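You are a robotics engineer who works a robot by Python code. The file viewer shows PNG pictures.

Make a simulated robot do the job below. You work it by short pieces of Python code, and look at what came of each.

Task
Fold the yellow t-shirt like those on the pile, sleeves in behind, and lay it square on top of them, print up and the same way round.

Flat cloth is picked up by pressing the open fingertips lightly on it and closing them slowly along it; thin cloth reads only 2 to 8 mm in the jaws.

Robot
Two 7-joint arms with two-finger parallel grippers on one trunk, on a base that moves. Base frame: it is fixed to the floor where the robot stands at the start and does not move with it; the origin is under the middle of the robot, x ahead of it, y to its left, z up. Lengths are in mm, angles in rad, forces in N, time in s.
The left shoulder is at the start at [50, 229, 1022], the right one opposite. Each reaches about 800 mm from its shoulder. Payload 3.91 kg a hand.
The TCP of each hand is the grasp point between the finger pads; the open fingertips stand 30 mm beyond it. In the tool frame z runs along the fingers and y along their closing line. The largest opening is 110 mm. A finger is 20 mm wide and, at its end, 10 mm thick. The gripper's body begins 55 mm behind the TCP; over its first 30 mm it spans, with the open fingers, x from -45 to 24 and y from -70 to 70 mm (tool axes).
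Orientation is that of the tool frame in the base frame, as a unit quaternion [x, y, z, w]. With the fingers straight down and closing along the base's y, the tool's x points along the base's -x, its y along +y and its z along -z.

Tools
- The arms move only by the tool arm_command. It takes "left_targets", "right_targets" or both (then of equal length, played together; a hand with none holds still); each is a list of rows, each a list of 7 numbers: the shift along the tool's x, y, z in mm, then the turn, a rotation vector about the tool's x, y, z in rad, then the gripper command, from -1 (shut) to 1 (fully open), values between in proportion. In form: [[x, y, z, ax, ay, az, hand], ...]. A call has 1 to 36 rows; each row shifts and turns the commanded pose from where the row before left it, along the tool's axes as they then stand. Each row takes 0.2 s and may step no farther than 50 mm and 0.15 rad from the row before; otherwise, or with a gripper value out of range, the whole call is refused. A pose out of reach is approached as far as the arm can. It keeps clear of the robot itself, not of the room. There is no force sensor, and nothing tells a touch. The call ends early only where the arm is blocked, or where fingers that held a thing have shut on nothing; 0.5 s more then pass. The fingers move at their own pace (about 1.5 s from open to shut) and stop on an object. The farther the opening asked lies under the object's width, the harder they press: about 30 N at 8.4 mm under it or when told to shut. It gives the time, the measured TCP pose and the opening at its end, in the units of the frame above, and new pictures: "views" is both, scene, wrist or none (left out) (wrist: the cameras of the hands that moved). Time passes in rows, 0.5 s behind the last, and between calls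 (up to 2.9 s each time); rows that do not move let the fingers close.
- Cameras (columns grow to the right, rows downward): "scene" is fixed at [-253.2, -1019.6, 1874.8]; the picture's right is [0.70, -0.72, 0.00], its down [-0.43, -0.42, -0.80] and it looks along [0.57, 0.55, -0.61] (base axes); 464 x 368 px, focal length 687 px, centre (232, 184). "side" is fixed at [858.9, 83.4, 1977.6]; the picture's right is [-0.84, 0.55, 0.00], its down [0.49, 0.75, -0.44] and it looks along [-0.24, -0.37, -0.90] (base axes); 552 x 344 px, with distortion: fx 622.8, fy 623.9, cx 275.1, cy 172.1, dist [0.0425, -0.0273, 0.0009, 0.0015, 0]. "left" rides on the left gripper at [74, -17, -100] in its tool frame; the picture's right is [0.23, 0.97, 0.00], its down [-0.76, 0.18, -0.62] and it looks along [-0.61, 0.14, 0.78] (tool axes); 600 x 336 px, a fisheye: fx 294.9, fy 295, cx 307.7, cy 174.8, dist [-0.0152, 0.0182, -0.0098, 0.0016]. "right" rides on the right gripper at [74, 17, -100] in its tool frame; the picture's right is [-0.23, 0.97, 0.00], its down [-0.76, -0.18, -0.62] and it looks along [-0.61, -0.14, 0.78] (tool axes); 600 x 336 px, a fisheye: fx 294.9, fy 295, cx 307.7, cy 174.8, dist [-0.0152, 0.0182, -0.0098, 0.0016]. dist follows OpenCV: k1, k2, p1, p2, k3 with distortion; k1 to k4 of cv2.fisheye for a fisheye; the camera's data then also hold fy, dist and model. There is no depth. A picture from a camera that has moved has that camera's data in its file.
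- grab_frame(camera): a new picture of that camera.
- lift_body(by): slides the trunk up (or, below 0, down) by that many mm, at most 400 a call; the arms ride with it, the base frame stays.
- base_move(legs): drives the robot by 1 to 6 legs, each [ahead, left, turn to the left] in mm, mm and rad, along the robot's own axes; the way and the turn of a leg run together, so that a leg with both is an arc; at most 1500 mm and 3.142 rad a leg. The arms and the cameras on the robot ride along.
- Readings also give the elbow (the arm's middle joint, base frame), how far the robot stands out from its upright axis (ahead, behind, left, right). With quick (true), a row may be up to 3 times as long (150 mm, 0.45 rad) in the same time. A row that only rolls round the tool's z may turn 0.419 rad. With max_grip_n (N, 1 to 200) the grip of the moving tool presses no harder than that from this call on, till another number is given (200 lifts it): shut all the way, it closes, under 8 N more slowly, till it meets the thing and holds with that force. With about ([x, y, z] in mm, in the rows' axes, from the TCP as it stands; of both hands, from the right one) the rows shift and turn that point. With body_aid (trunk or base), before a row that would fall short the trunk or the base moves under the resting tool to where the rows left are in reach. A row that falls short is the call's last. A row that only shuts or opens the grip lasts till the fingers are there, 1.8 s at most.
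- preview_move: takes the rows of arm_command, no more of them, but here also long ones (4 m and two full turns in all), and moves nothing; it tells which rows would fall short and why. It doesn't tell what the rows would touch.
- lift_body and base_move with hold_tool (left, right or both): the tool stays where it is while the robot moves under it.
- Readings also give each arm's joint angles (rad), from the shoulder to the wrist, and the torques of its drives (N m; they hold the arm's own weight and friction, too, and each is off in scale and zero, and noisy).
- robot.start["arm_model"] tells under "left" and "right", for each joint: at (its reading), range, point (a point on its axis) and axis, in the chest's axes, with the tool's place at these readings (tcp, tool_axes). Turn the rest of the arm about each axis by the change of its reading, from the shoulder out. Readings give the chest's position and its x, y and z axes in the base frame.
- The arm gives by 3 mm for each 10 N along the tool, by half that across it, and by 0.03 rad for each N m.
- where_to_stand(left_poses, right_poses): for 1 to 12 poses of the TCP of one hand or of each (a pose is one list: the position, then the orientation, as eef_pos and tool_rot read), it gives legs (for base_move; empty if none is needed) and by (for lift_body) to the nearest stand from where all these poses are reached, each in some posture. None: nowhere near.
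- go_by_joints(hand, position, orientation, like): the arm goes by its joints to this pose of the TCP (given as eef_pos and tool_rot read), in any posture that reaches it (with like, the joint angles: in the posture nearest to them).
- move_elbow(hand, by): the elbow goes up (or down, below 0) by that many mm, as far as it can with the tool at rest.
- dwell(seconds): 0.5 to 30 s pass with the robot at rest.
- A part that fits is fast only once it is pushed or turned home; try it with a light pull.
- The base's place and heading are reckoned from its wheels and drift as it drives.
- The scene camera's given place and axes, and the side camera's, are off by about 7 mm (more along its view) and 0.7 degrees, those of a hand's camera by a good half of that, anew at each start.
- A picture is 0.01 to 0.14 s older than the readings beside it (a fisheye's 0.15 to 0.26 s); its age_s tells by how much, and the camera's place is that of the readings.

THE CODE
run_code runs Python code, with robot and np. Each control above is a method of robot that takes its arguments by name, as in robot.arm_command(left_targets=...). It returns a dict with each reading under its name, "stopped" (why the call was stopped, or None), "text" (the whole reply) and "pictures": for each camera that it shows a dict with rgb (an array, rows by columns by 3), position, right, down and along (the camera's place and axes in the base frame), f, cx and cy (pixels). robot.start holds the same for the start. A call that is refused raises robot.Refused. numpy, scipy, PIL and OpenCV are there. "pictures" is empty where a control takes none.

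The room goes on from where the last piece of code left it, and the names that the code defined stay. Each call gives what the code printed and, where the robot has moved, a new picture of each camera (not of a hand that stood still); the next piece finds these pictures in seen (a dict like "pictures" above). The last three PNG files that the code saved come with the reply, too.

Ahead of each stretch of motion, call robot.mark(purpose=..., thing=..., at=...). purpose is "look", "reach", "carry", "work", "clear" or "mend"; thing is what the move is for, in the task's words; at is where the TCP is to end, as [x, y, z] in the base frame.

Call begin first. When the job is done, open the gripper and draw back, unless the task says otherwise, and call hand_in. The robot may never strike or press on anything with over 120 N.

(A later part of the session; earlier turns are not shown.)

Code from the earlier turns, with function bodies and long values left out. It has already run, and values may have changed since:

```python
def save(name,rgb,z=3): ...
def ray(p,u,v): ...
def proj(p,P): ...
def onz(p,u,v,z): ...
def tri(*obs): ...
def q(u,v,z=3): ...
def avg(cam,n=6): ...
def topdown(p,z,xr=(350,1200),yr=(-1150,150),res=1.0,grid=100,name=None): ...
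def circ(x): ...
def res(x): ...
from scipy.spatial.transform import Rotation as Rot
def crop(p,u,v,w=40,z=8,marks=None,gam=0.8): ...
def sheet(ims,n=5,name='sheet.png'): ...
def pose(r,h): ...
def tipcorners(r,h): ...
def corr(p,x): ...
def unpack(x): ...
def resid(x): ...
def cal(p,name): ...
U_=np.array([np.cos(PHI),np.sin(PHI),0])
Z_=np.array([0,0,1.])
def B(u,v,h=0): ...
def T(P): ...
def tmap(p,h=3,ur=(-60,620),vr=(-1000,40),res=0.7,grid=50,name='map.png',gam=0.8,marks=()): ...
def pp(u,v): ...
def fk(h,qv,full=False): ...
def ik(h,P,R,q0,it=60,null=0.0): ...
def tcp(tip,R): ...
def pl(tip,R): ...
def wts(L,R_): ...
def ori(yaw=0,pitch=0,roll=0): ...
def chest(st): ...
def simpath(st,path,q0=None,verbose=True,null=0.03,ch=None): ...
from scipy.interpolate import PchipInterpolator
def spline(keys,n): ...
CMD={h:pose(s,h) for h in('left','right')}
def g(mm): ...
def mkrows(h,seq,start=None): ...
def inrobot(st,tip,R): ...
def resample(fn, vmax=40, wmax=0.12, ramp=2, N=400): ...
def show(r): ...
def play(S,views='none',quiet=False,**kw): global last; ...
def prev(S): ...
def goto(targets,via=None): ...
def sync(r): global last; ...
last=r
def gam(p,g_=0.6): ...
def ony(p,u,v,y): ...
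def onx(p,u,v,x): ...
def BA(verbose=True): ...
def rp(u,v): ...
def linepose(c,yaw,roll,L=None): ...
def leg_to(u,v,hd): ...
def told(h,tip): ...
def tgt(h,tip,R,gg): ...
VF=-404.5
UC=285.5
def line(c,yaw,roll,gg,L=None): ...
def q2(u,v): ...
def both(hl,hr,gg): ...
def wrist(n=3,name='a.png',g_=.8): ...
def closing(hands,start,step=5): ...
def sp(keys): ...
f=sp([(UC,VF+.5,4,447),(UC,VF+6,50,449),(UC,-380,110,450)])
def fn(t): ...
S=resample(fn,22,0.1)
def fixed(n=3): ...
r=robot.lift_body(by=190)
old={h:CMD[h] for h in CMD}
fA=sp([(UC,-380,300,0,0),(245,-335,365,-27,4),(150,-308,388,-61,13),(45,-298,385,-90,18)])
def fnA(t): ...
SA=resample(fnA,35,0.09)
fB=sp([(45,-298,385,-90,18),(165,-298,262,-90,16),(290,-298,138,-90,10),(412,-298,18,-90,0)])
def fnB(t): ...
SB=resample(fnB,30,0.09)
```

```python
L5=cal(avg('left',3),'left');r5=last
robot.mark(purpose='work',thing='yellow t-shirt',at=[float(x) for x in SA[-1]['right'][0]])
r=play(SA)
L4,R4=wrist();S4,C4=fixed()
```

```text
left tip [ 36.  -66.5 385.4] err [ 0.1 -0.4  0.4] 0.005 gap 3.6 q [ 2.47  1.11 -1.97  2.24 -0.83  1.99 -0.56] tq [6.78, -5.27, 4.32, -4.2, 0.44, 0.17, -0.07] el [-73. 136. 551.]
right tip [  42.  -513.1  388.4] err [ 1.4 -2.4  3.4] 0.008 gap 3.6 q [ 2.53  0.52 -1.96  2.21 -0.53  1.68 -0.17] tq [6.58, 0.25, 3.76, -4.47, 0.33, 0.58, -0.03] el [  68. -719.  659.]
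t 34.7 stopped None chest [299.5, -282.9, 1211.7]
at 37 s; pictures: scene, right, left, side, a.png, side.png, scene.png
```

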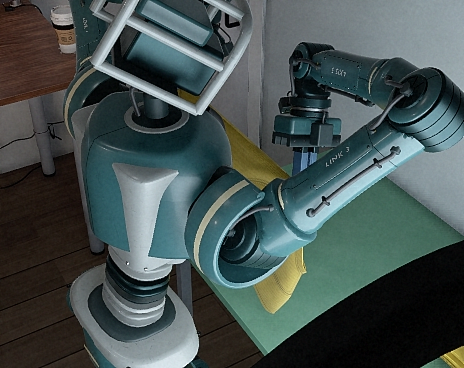

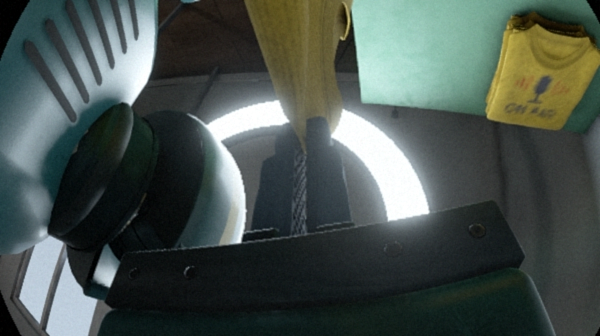

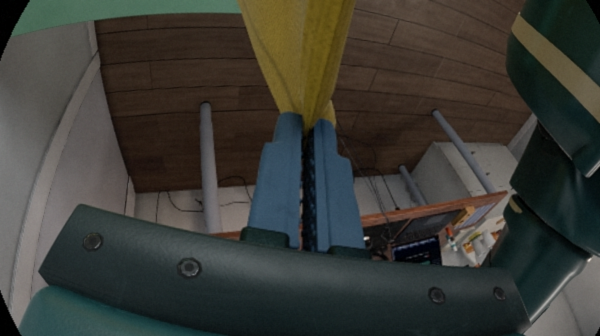

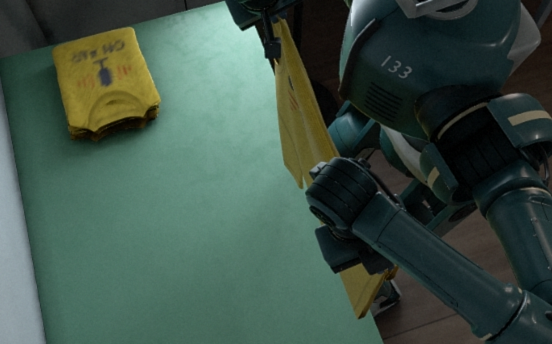

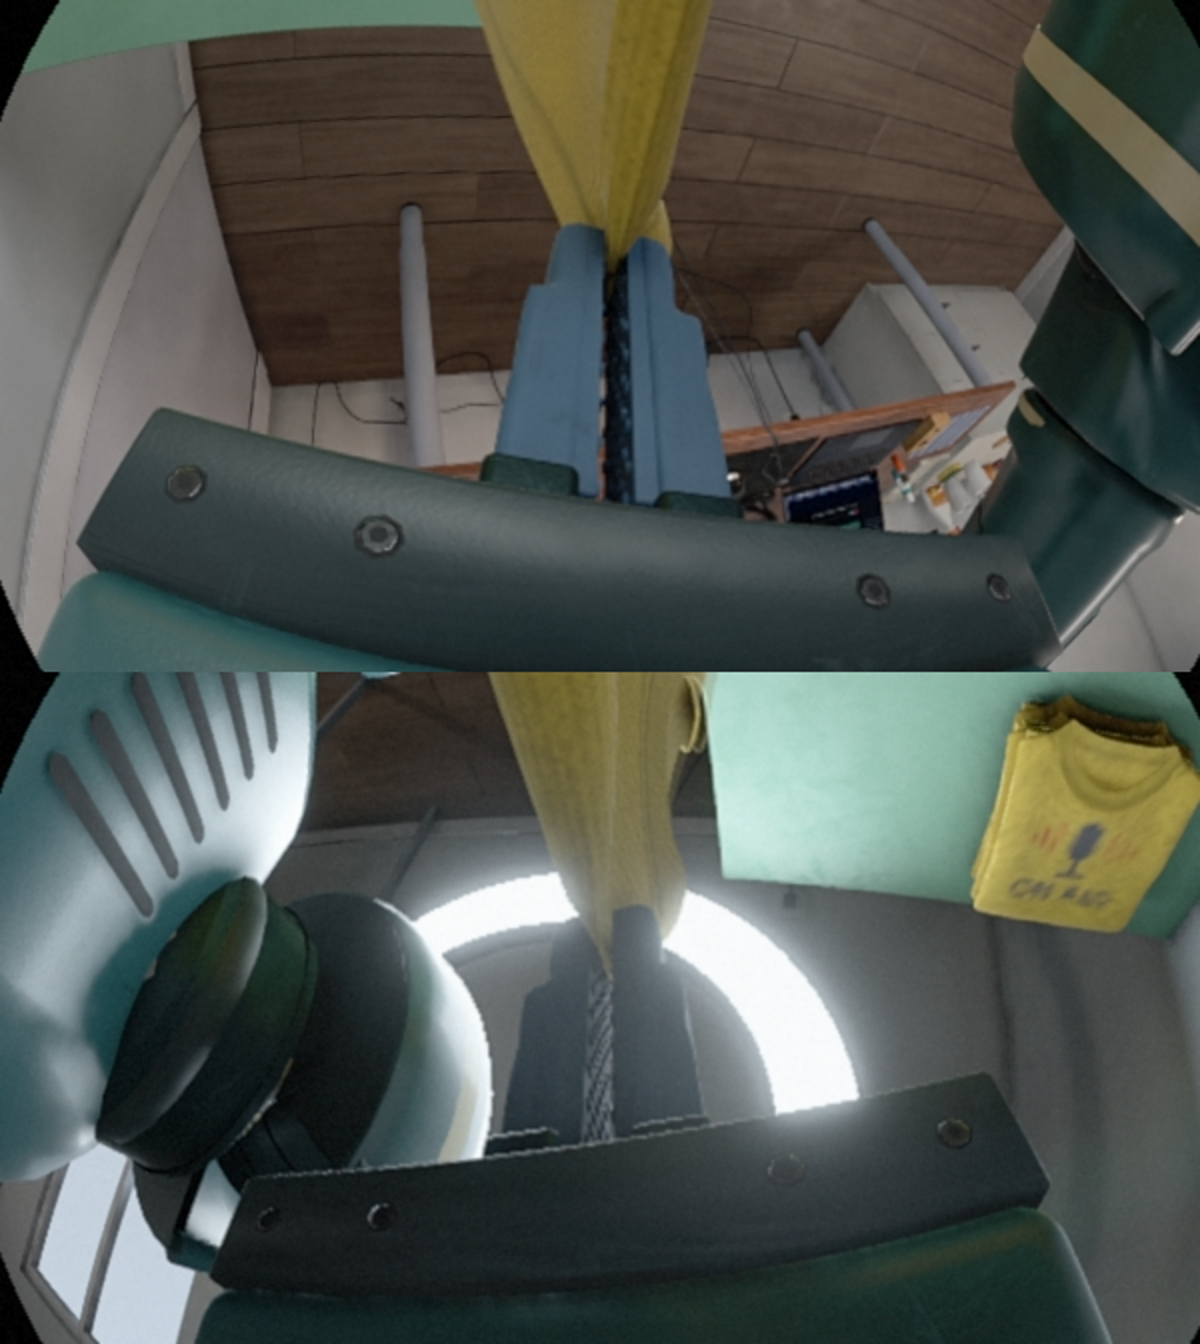

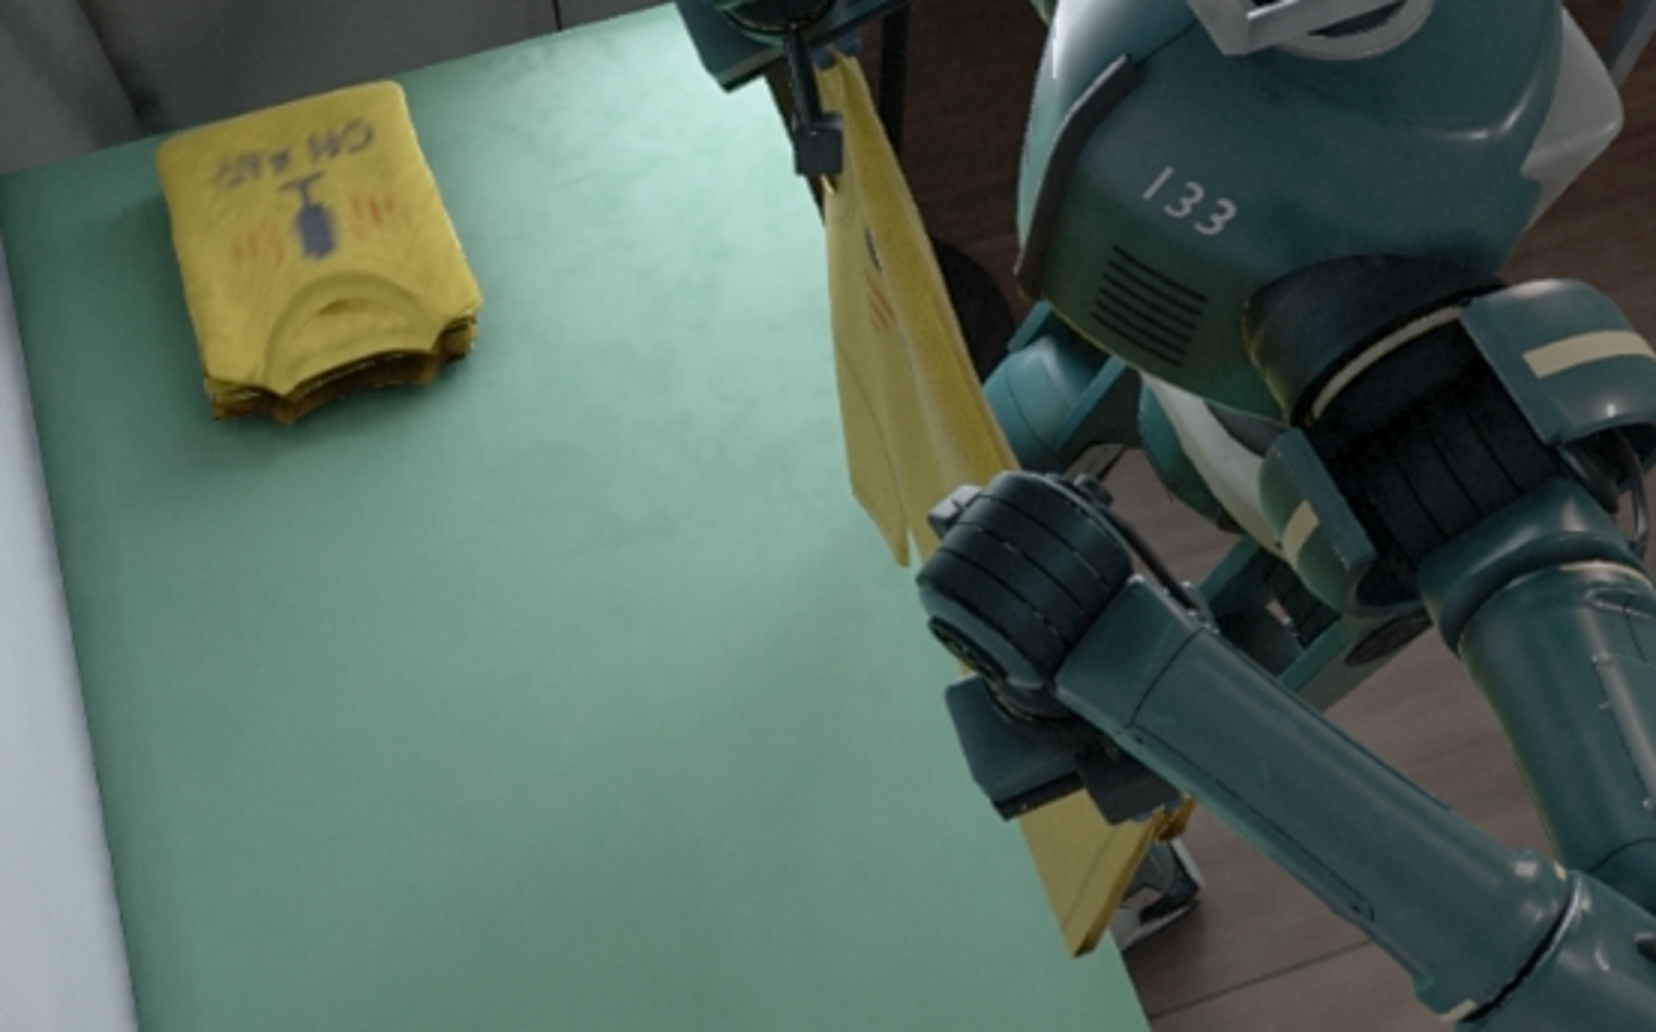

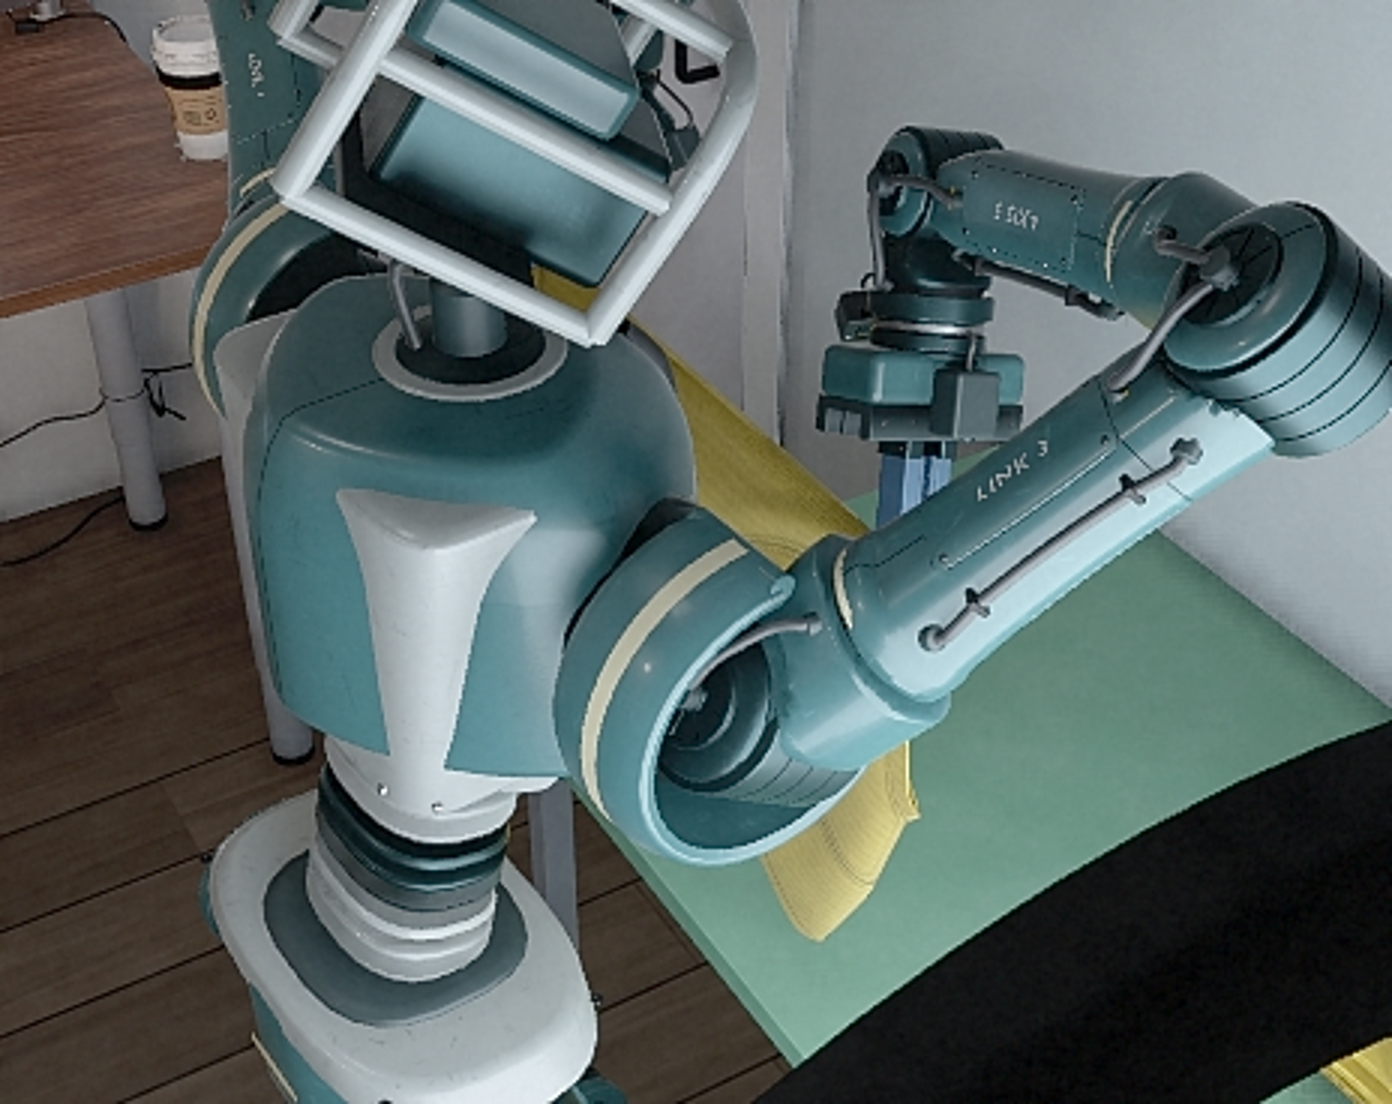

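```python
R6=R4;r6=last
def layB(ue):
    fB=sp([(45,-298,385,-90,18),(58,-298,338,-90,18),(130,-298,268,-90,16),(205,-298,198,-90,13),(283,-298,130,-90,9),(358,-298,66,-90,4),(ue,-298,16,-90,0)])
    def fnB(t):
        k=fB(t);return line(k[:3],k[3],k[4],-1)
    return resample(fnB,26,0.09)
for ue in (420,430,440,450): SB=layB(ue);print(ue,len(SB),prev(SB))
print(T(tri((S4,*q(855,497)),(C4,*q(818,940)))[0]),tri((S4,*q(855,497)),(C4,*q(818,940)))[1])
```

```text
420 23 every row is in reach
430 23 every row is in reach
440 23 left hand would fall short: row 23 (row 23: the arm is stretched; short by 6.0 mm and 0.0 rad; the last pose is in reach with the trunk moved by -50.0 mm; with body_aid the robot looks for a place from which the rows are in reach)
450 24 left hand would fall short: row 23, 24 (row 23: the arm is stretched; short by 8.0 mm and 0.0 rad; the last pose is in reach with the trunk moved by -50.0 mm; with body_aid the robot looks for a place from which the rows are in reach)
right hand would fall short: row 24 (row 24: the arm is stretched; short by 8.0 mm and 0.0 rad; the last pose is in reach with the trunk moved by -50.0 mm; with body_aid the robot looks for a place from which the rows are in reach)
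[  59.688 -434.733   12.4  ] [2.0, 2.0]
at 37 s; pictures: scene, side
```

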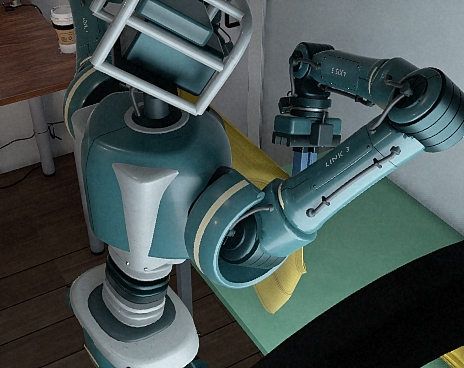

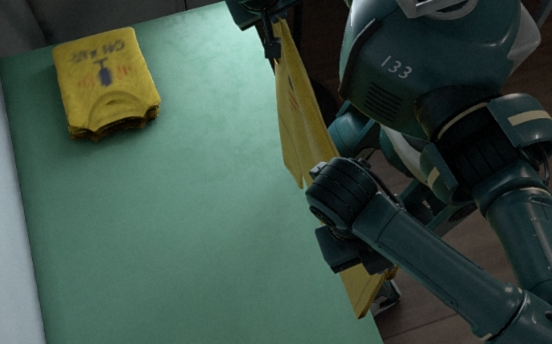

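```python
fB=sp([(45,-298,385,-90,18),(85,-298,371,-90,18),(122,-298,342,-90,17),(160,-298,304,-90,16),(200,-298,263,-90,14),(240,-298,223,-90,12),(280,-298,184,-90,10)])
def fnB(t):
    k=fB(t);return line(k[:3],k[3],k[4],-1)
SB=resample(fnB,38,0.09,ramp=1);print(len(SB),prev(SB))
robot.mark(purpose='work',thing='yellow t-shirt',at=[float(x) for x in SB[-1]['right'][0]])
r=play(SB)
S4,C4=fixed()
```

```text
10 every row is in reach
left tip [270.7 -65.7 184.5] err [-0.3 -0.9  0.5] 0.005 gap 3.6 q [ 1.87  0.67 -2.13  1.56 -1.34  1.45 -0.9 ] tq [14.19, -2.69, 5.76, -2.5, 0.22, 0.16, -0.02] el [ 77.  60. 499.]
right tip [ 277.  -510.5  186.1] err [ 1.4 -1.1  2.1] 0.009 gap 3.6 q [ 1.92  0.34 -2.23  1.58 -1.21  1.48 -0.48] tq [13.49, 1.05, 5.18, -2.21, 0.05, 0.52, 0.07] el [ 181. -659.  527.]
t 39.4 stopped None chest [299.5, -282.8, 1212.2]
at 41 s; pictures: scene, right, left, side, side.png, scene.png
```

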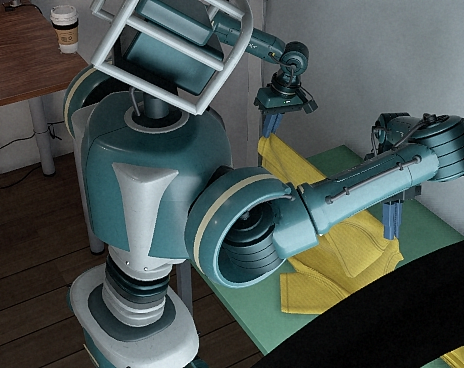

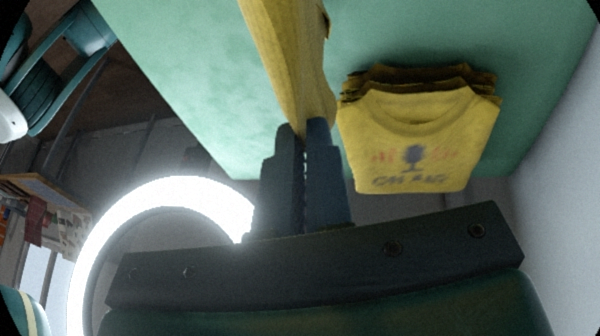

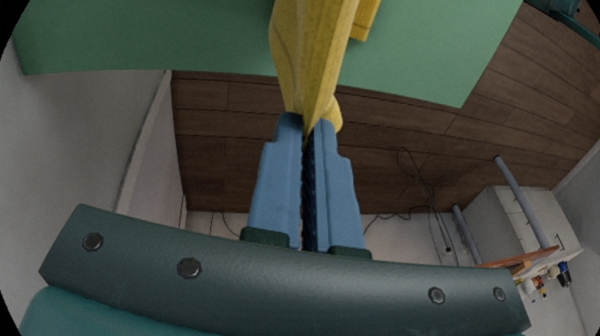

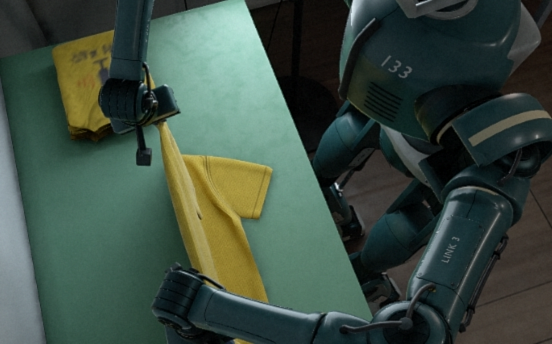

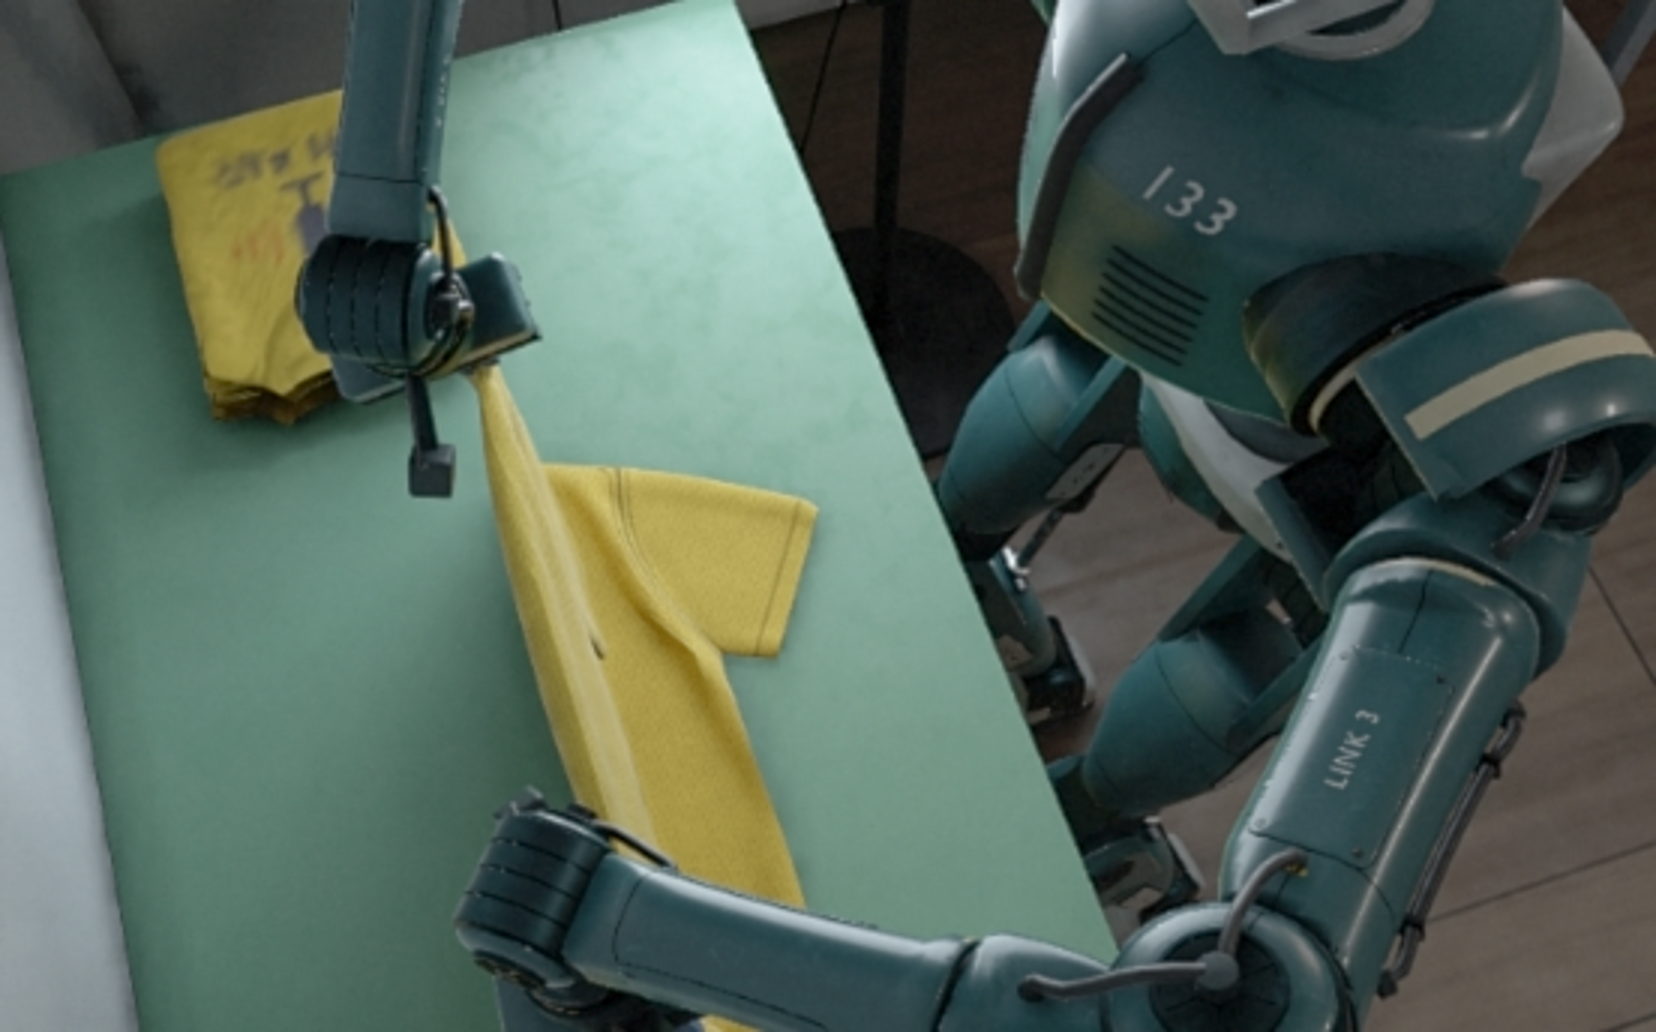

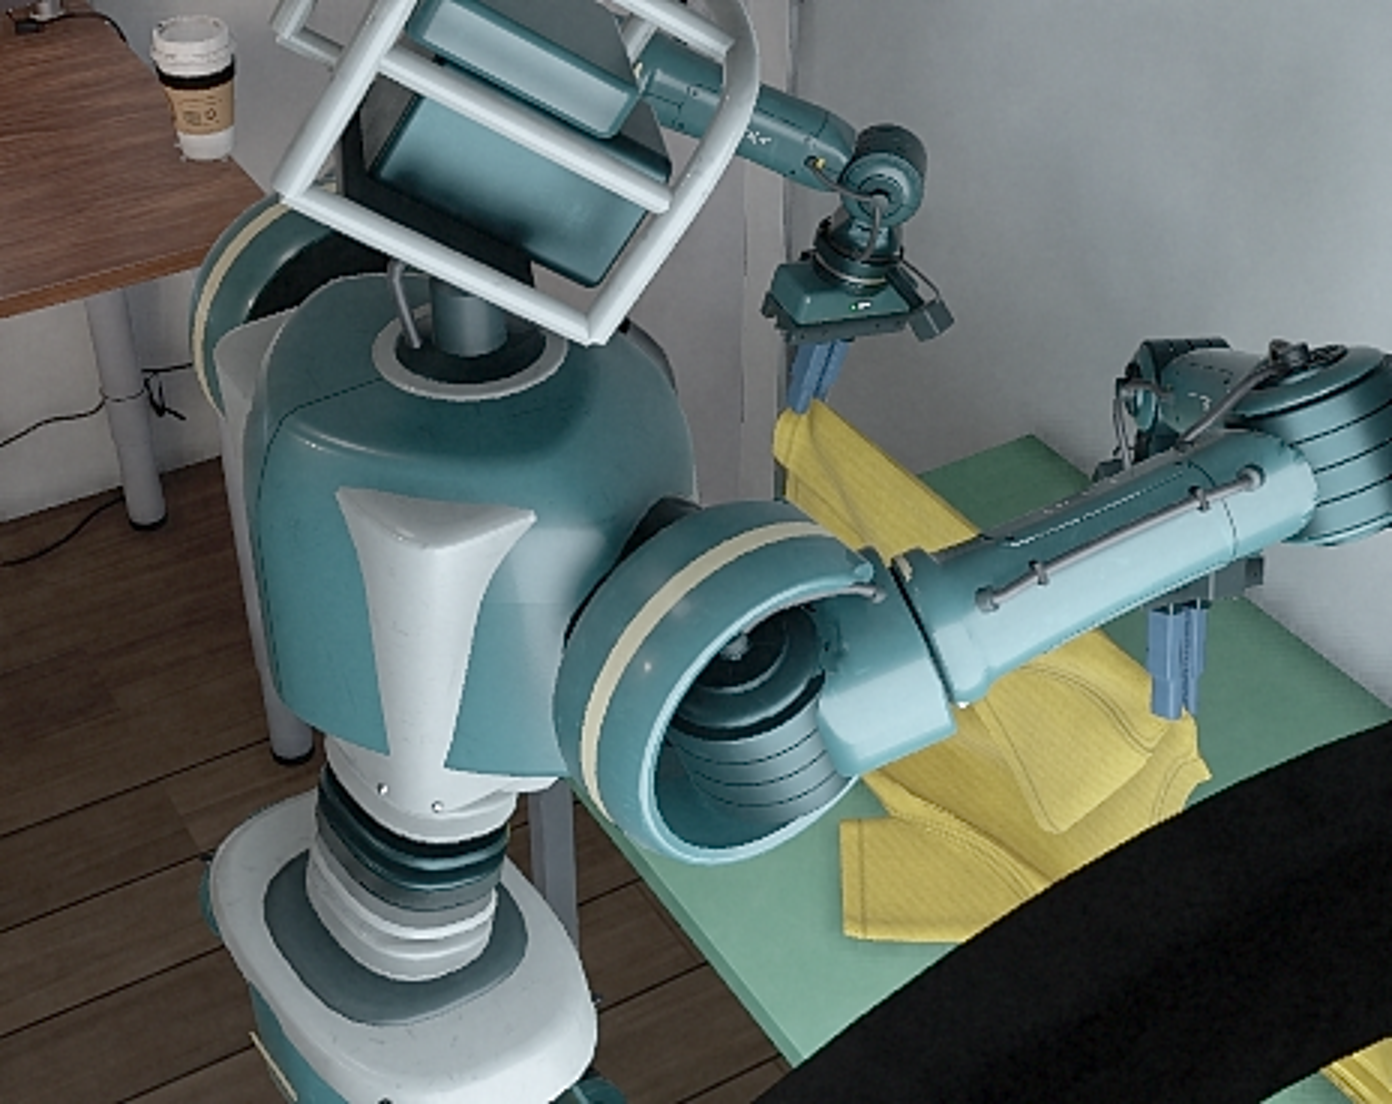

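```python
R7=cal(avg('right',3),'right');r7=last
tmap(S4,4,ur=(-20,500),vr=(-700,0),res=0.6,name='m1.png')
robot.mark(purpose='work',thing='yellow t-shirt',at=[float(x) for x in CMD['right'][0]])
r=robot.lift_body(by=-150,hold_tool='both');last=r;show(r)
def layC(ue):
    fB=sp([(280,-298,184,-90,10),(280+(ue-280)*.36,-298,130,-90,7),(280+(ue-280)*.7,-298,72,-90,3),(ue,-298,20,-90,0)])
    def fnB(t):
        k=fB(t);return line(k[:3],k[3],k[4],-1)
    return resample(fnB,26,0.09)
for ue in (450,460,470): SB=layC(ue);print(ue,len(SB),prev(SB))
```

```text
left tip [270.6 -65.7 185.4] err [-0.3 -0.9  1.4] 0.005 gap 3.6 q [ 2.12  0.67 -2.04  1.49 -1.18  1.75 -0.97] tq [12.49, -3.45, 5.39, -2.61, 0.06, -0.09, 0.06] el [ 53.  56. 411.]
right tip [ 276.1 -509.7  187.5] err [ 0.6 -0.4  3.5] 0.008 gap 3.6 q [ 2.18  0.37 -2.11  1.54 -1.03  1.76 -0.58] tq [11.94, -0.16, 4.7, -3.46, -0.16, 0.4, 0.1] el [ 146. -672.  446.]
t 43.3 stopped None chest [299.5, -282.8, 1062.3]
450 11 every row is in reach
460 12 every row is in reach
470 12 left hand would fall short: row 12 (row 12: the arm is stretched; short by 5.0 mm and 0.0 rad; the last pose is in reach with the trunk moved by -50.0 mm; with body_aid the robot looks for a place from which the rows are in reach)
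at 44 s; pictures: scene, side, m1.png
```

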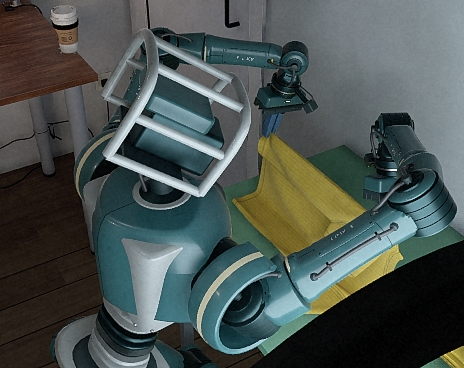

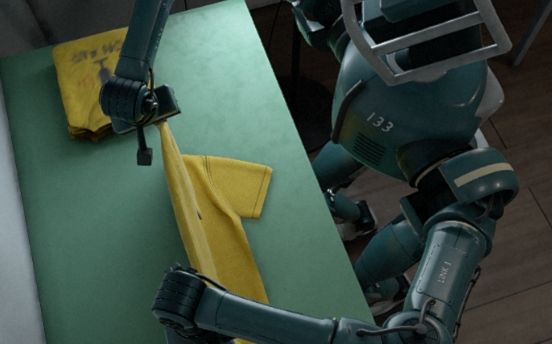

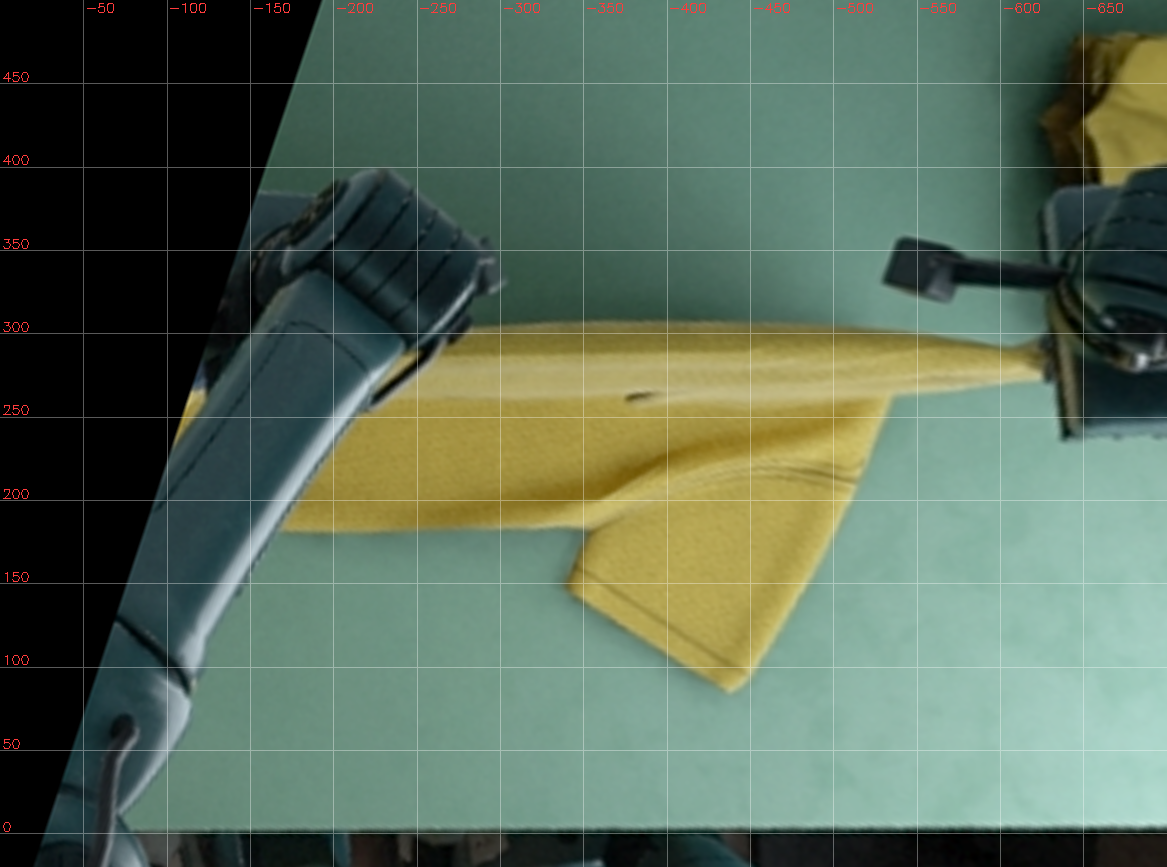

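```python
SB=layC(460)
robot.mark(purpose='work',thing='yellow t-shirt',at=[float(x) for x in SB[-1]['right'][0]])
r=play(SB)
S4,C4=fixed();L4,R4=wrist()
tmap(S4,8,ur=(-20,560),vr=(-700,0),res=0.6,name='m1.png');
```

```text
left tip [450.4 -65.5  19.6] err [-0.6 -1.8 -0.3] 0.003 gap 3.6 q [ 1.58  0.16 -2.02  0.43 -1.33  1.43 -1.41] tq [17.43, -0.82, 2.14, -2.77, -0.08, -0.34, 0.02] el [154. -81. 280.]
right tip [ 455.6 -507.1   21.6] err [-0.   1.1  1.6] 0.009 gap 3.6 q [ 1.65  0.04 -2.2   0.61 -1.31  1.51 -0.97] tq [16.6, 1.2, 2.51, -3.58, -0.43, 0.14, 0.09] el [ 200. -565.  297.]
t 46.4 stopped None chest [299.5, -282.8, 1062.4]
at 47 s; pictures: scene, right, left, side, scene.png, a.png, m1.png
```

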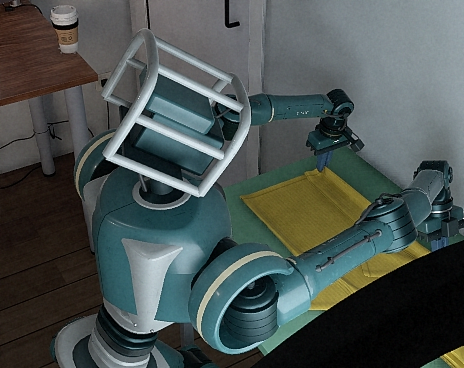

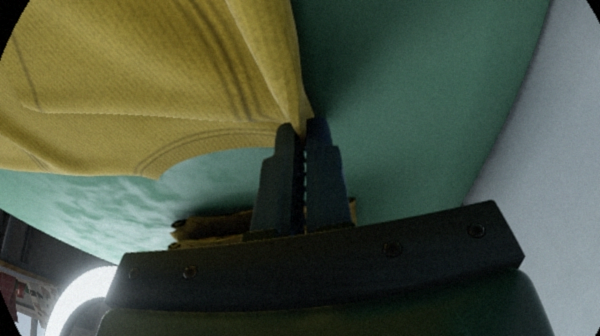

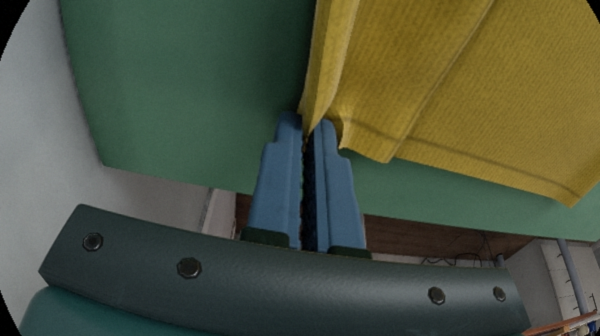

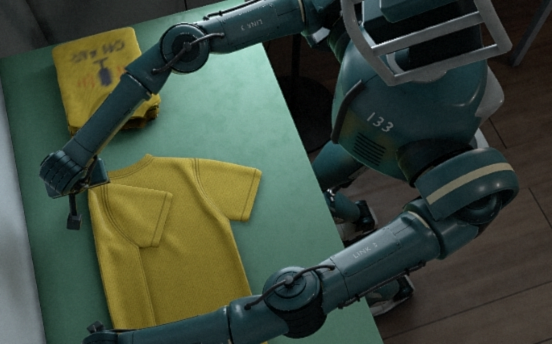

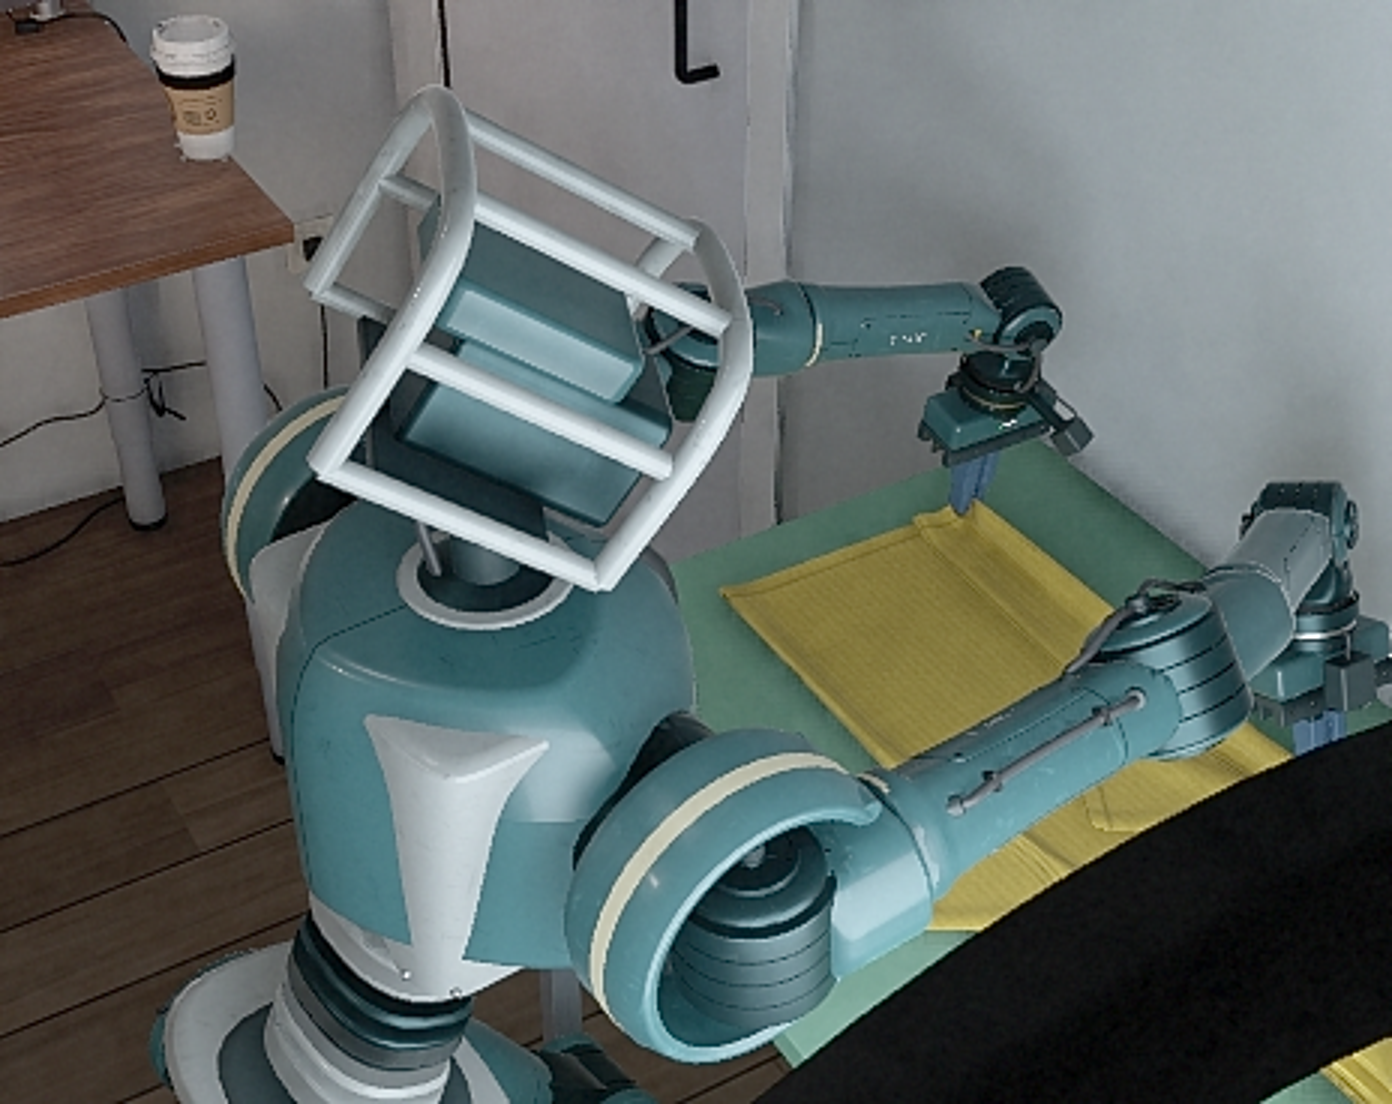

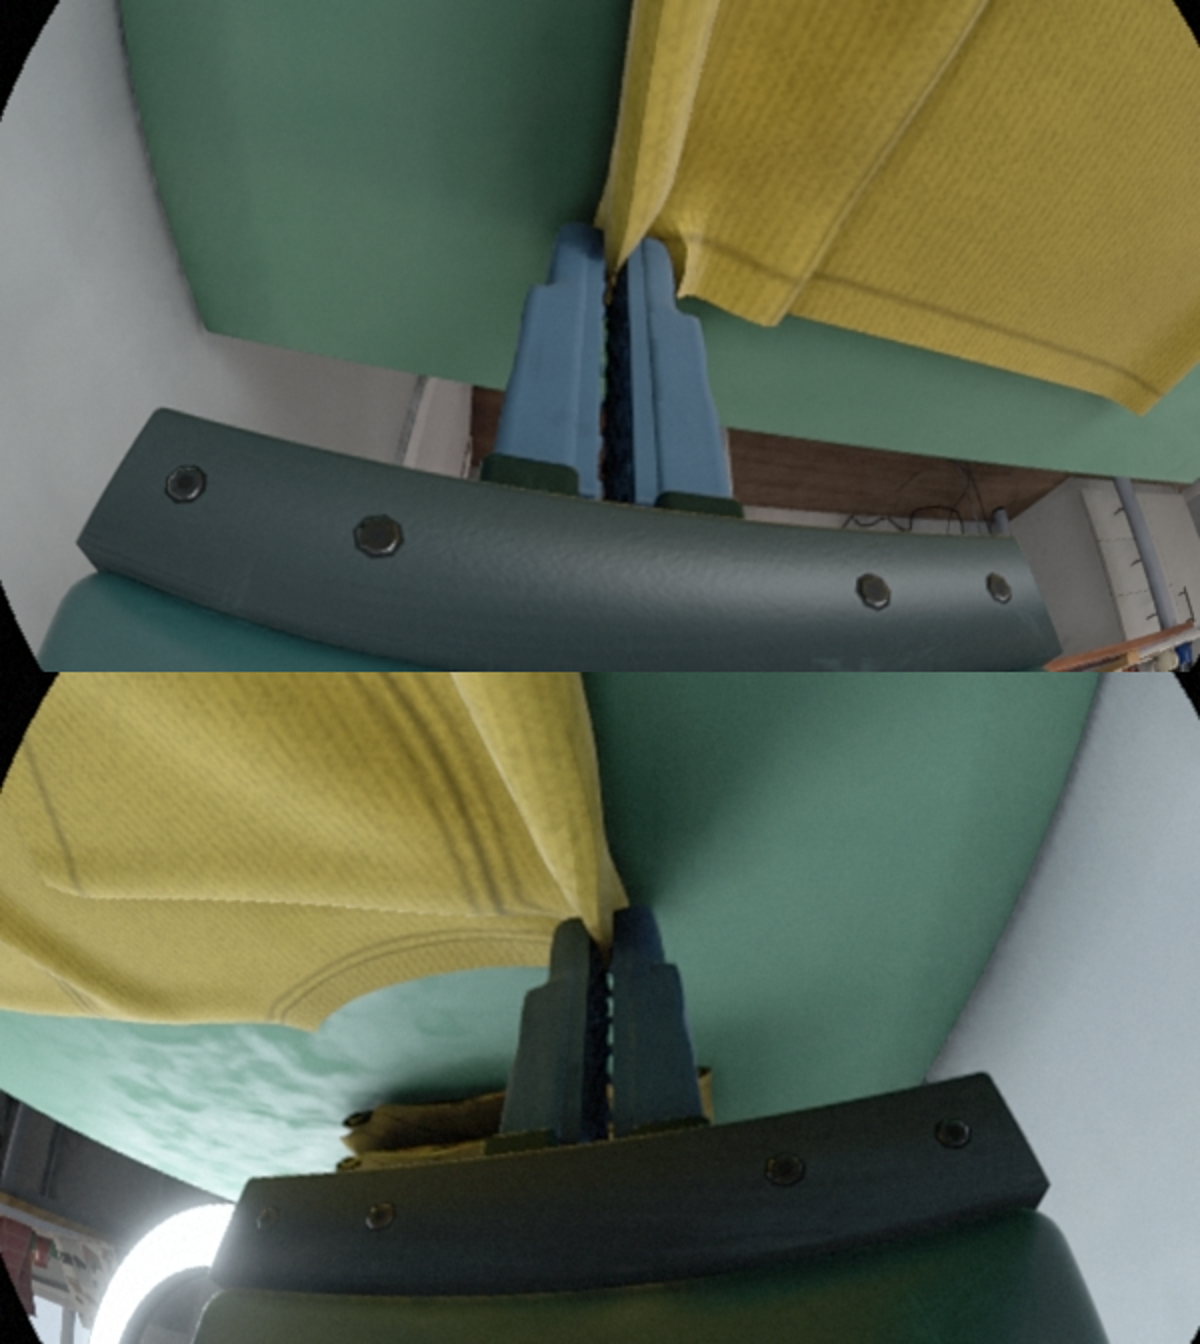

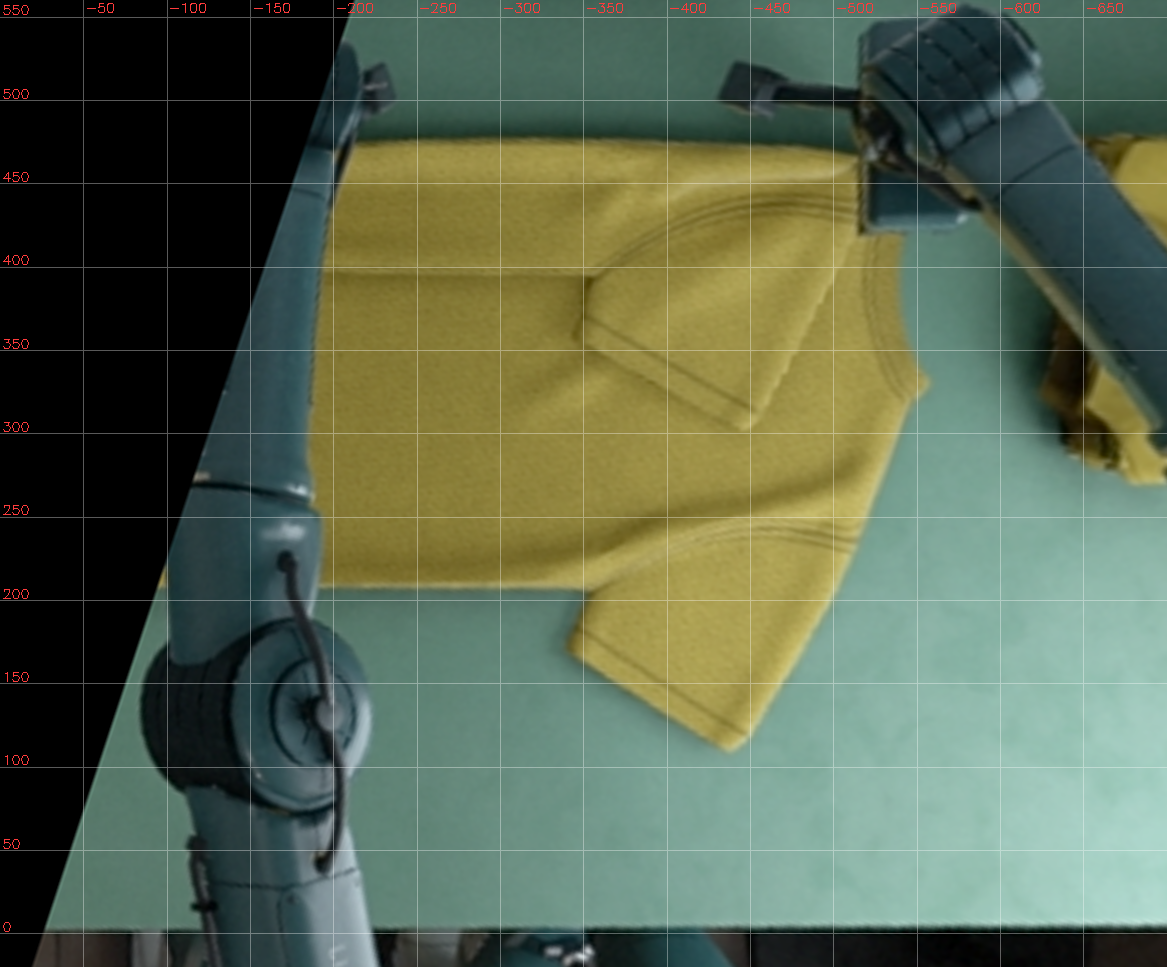

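```python
G2=g(36)
def hold(gg,n=1,hands=('left','right')): return [{h:(CMD[h][0],CMD[h][1],gg) for h in hands}]*n
oL,oR=ori(90,0,0),ori(-90,0,0)
t2={'left':tgt('left',(228,-76,55),oL,G2),'right':tgt('right',(138,-430,55),oR,G2)}
def via_path(targets,up,back=None):
    # cubic Bezier: leave along 'up', arrive from above
    st_={h:(CMD[h][0],CMD[h][1]) for h in targets}
    def fn(t):
        o={}
        for h,(P,R,gg) in targets.items():
            p0,R0=st_[h];a=p0+up[h];b=P+(back[h] if back else np.zeros(3));w=Rot.from_matrix(R0.T@R).as_rotvec()
            p=(1-t)**3*p0+3*t*(1-t)**2*a+3*t*t*(1-t)*b+t**3*P
            x=np.clip((t-.12)/.85,0,1);x=x*x*(3-2*x)
            o[h]=(p,R0@Rot.from_rotvec(w*x).as_matrix(),gg)
        return o
    return fn
S=hold(G2,2)+resample(via_path(t2,{h:Z_*130 for h in t2},{h:Z_*40+U_*50 for h in t2}),38,0.1)
print(len(S),prev(S))
robot.mark(purpose='clear',thing='yellow t-shirt',at=[float(x) for x in S[6]['right'][0]])
r=play(S)
S4,C4=fixed();L4,R4=wrist()
tmap(S4,8,ur=(-20,560),vr=(-700,0),res=0.6,name='m1.png');
```

```text
15 every row is in reach
left tip [218.8 -69.1  56. ] err [-0.2 -1.1  1. ] 0.003 gap 35.4 q [ 2.    0.98 -2.13  1.94 -1.42  1.31 -0.79] tq [10.06, -3.95, 5.51, -2.13, 0.32, -0.22, 0.0] el [ -1. 122. 352.]
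right tip [ 132.7 -417.6   58.7] err [-0.3 -0.4  3.7] 0.005 gap 35.7 q [ 2.02  0.45 -2.02  2.24 -1.38  1.14  0.18] tq [9.67, 0.37, 5.01, -1.8, -0.06, -0.05, -0.04] el [ 164. -692.  400.]
t 50.4 stopped None chest [299.5, -282.7, 1060.7]
at 50 s; pictures: scene, right, left, side, scene.png, a.png, m1.png
```

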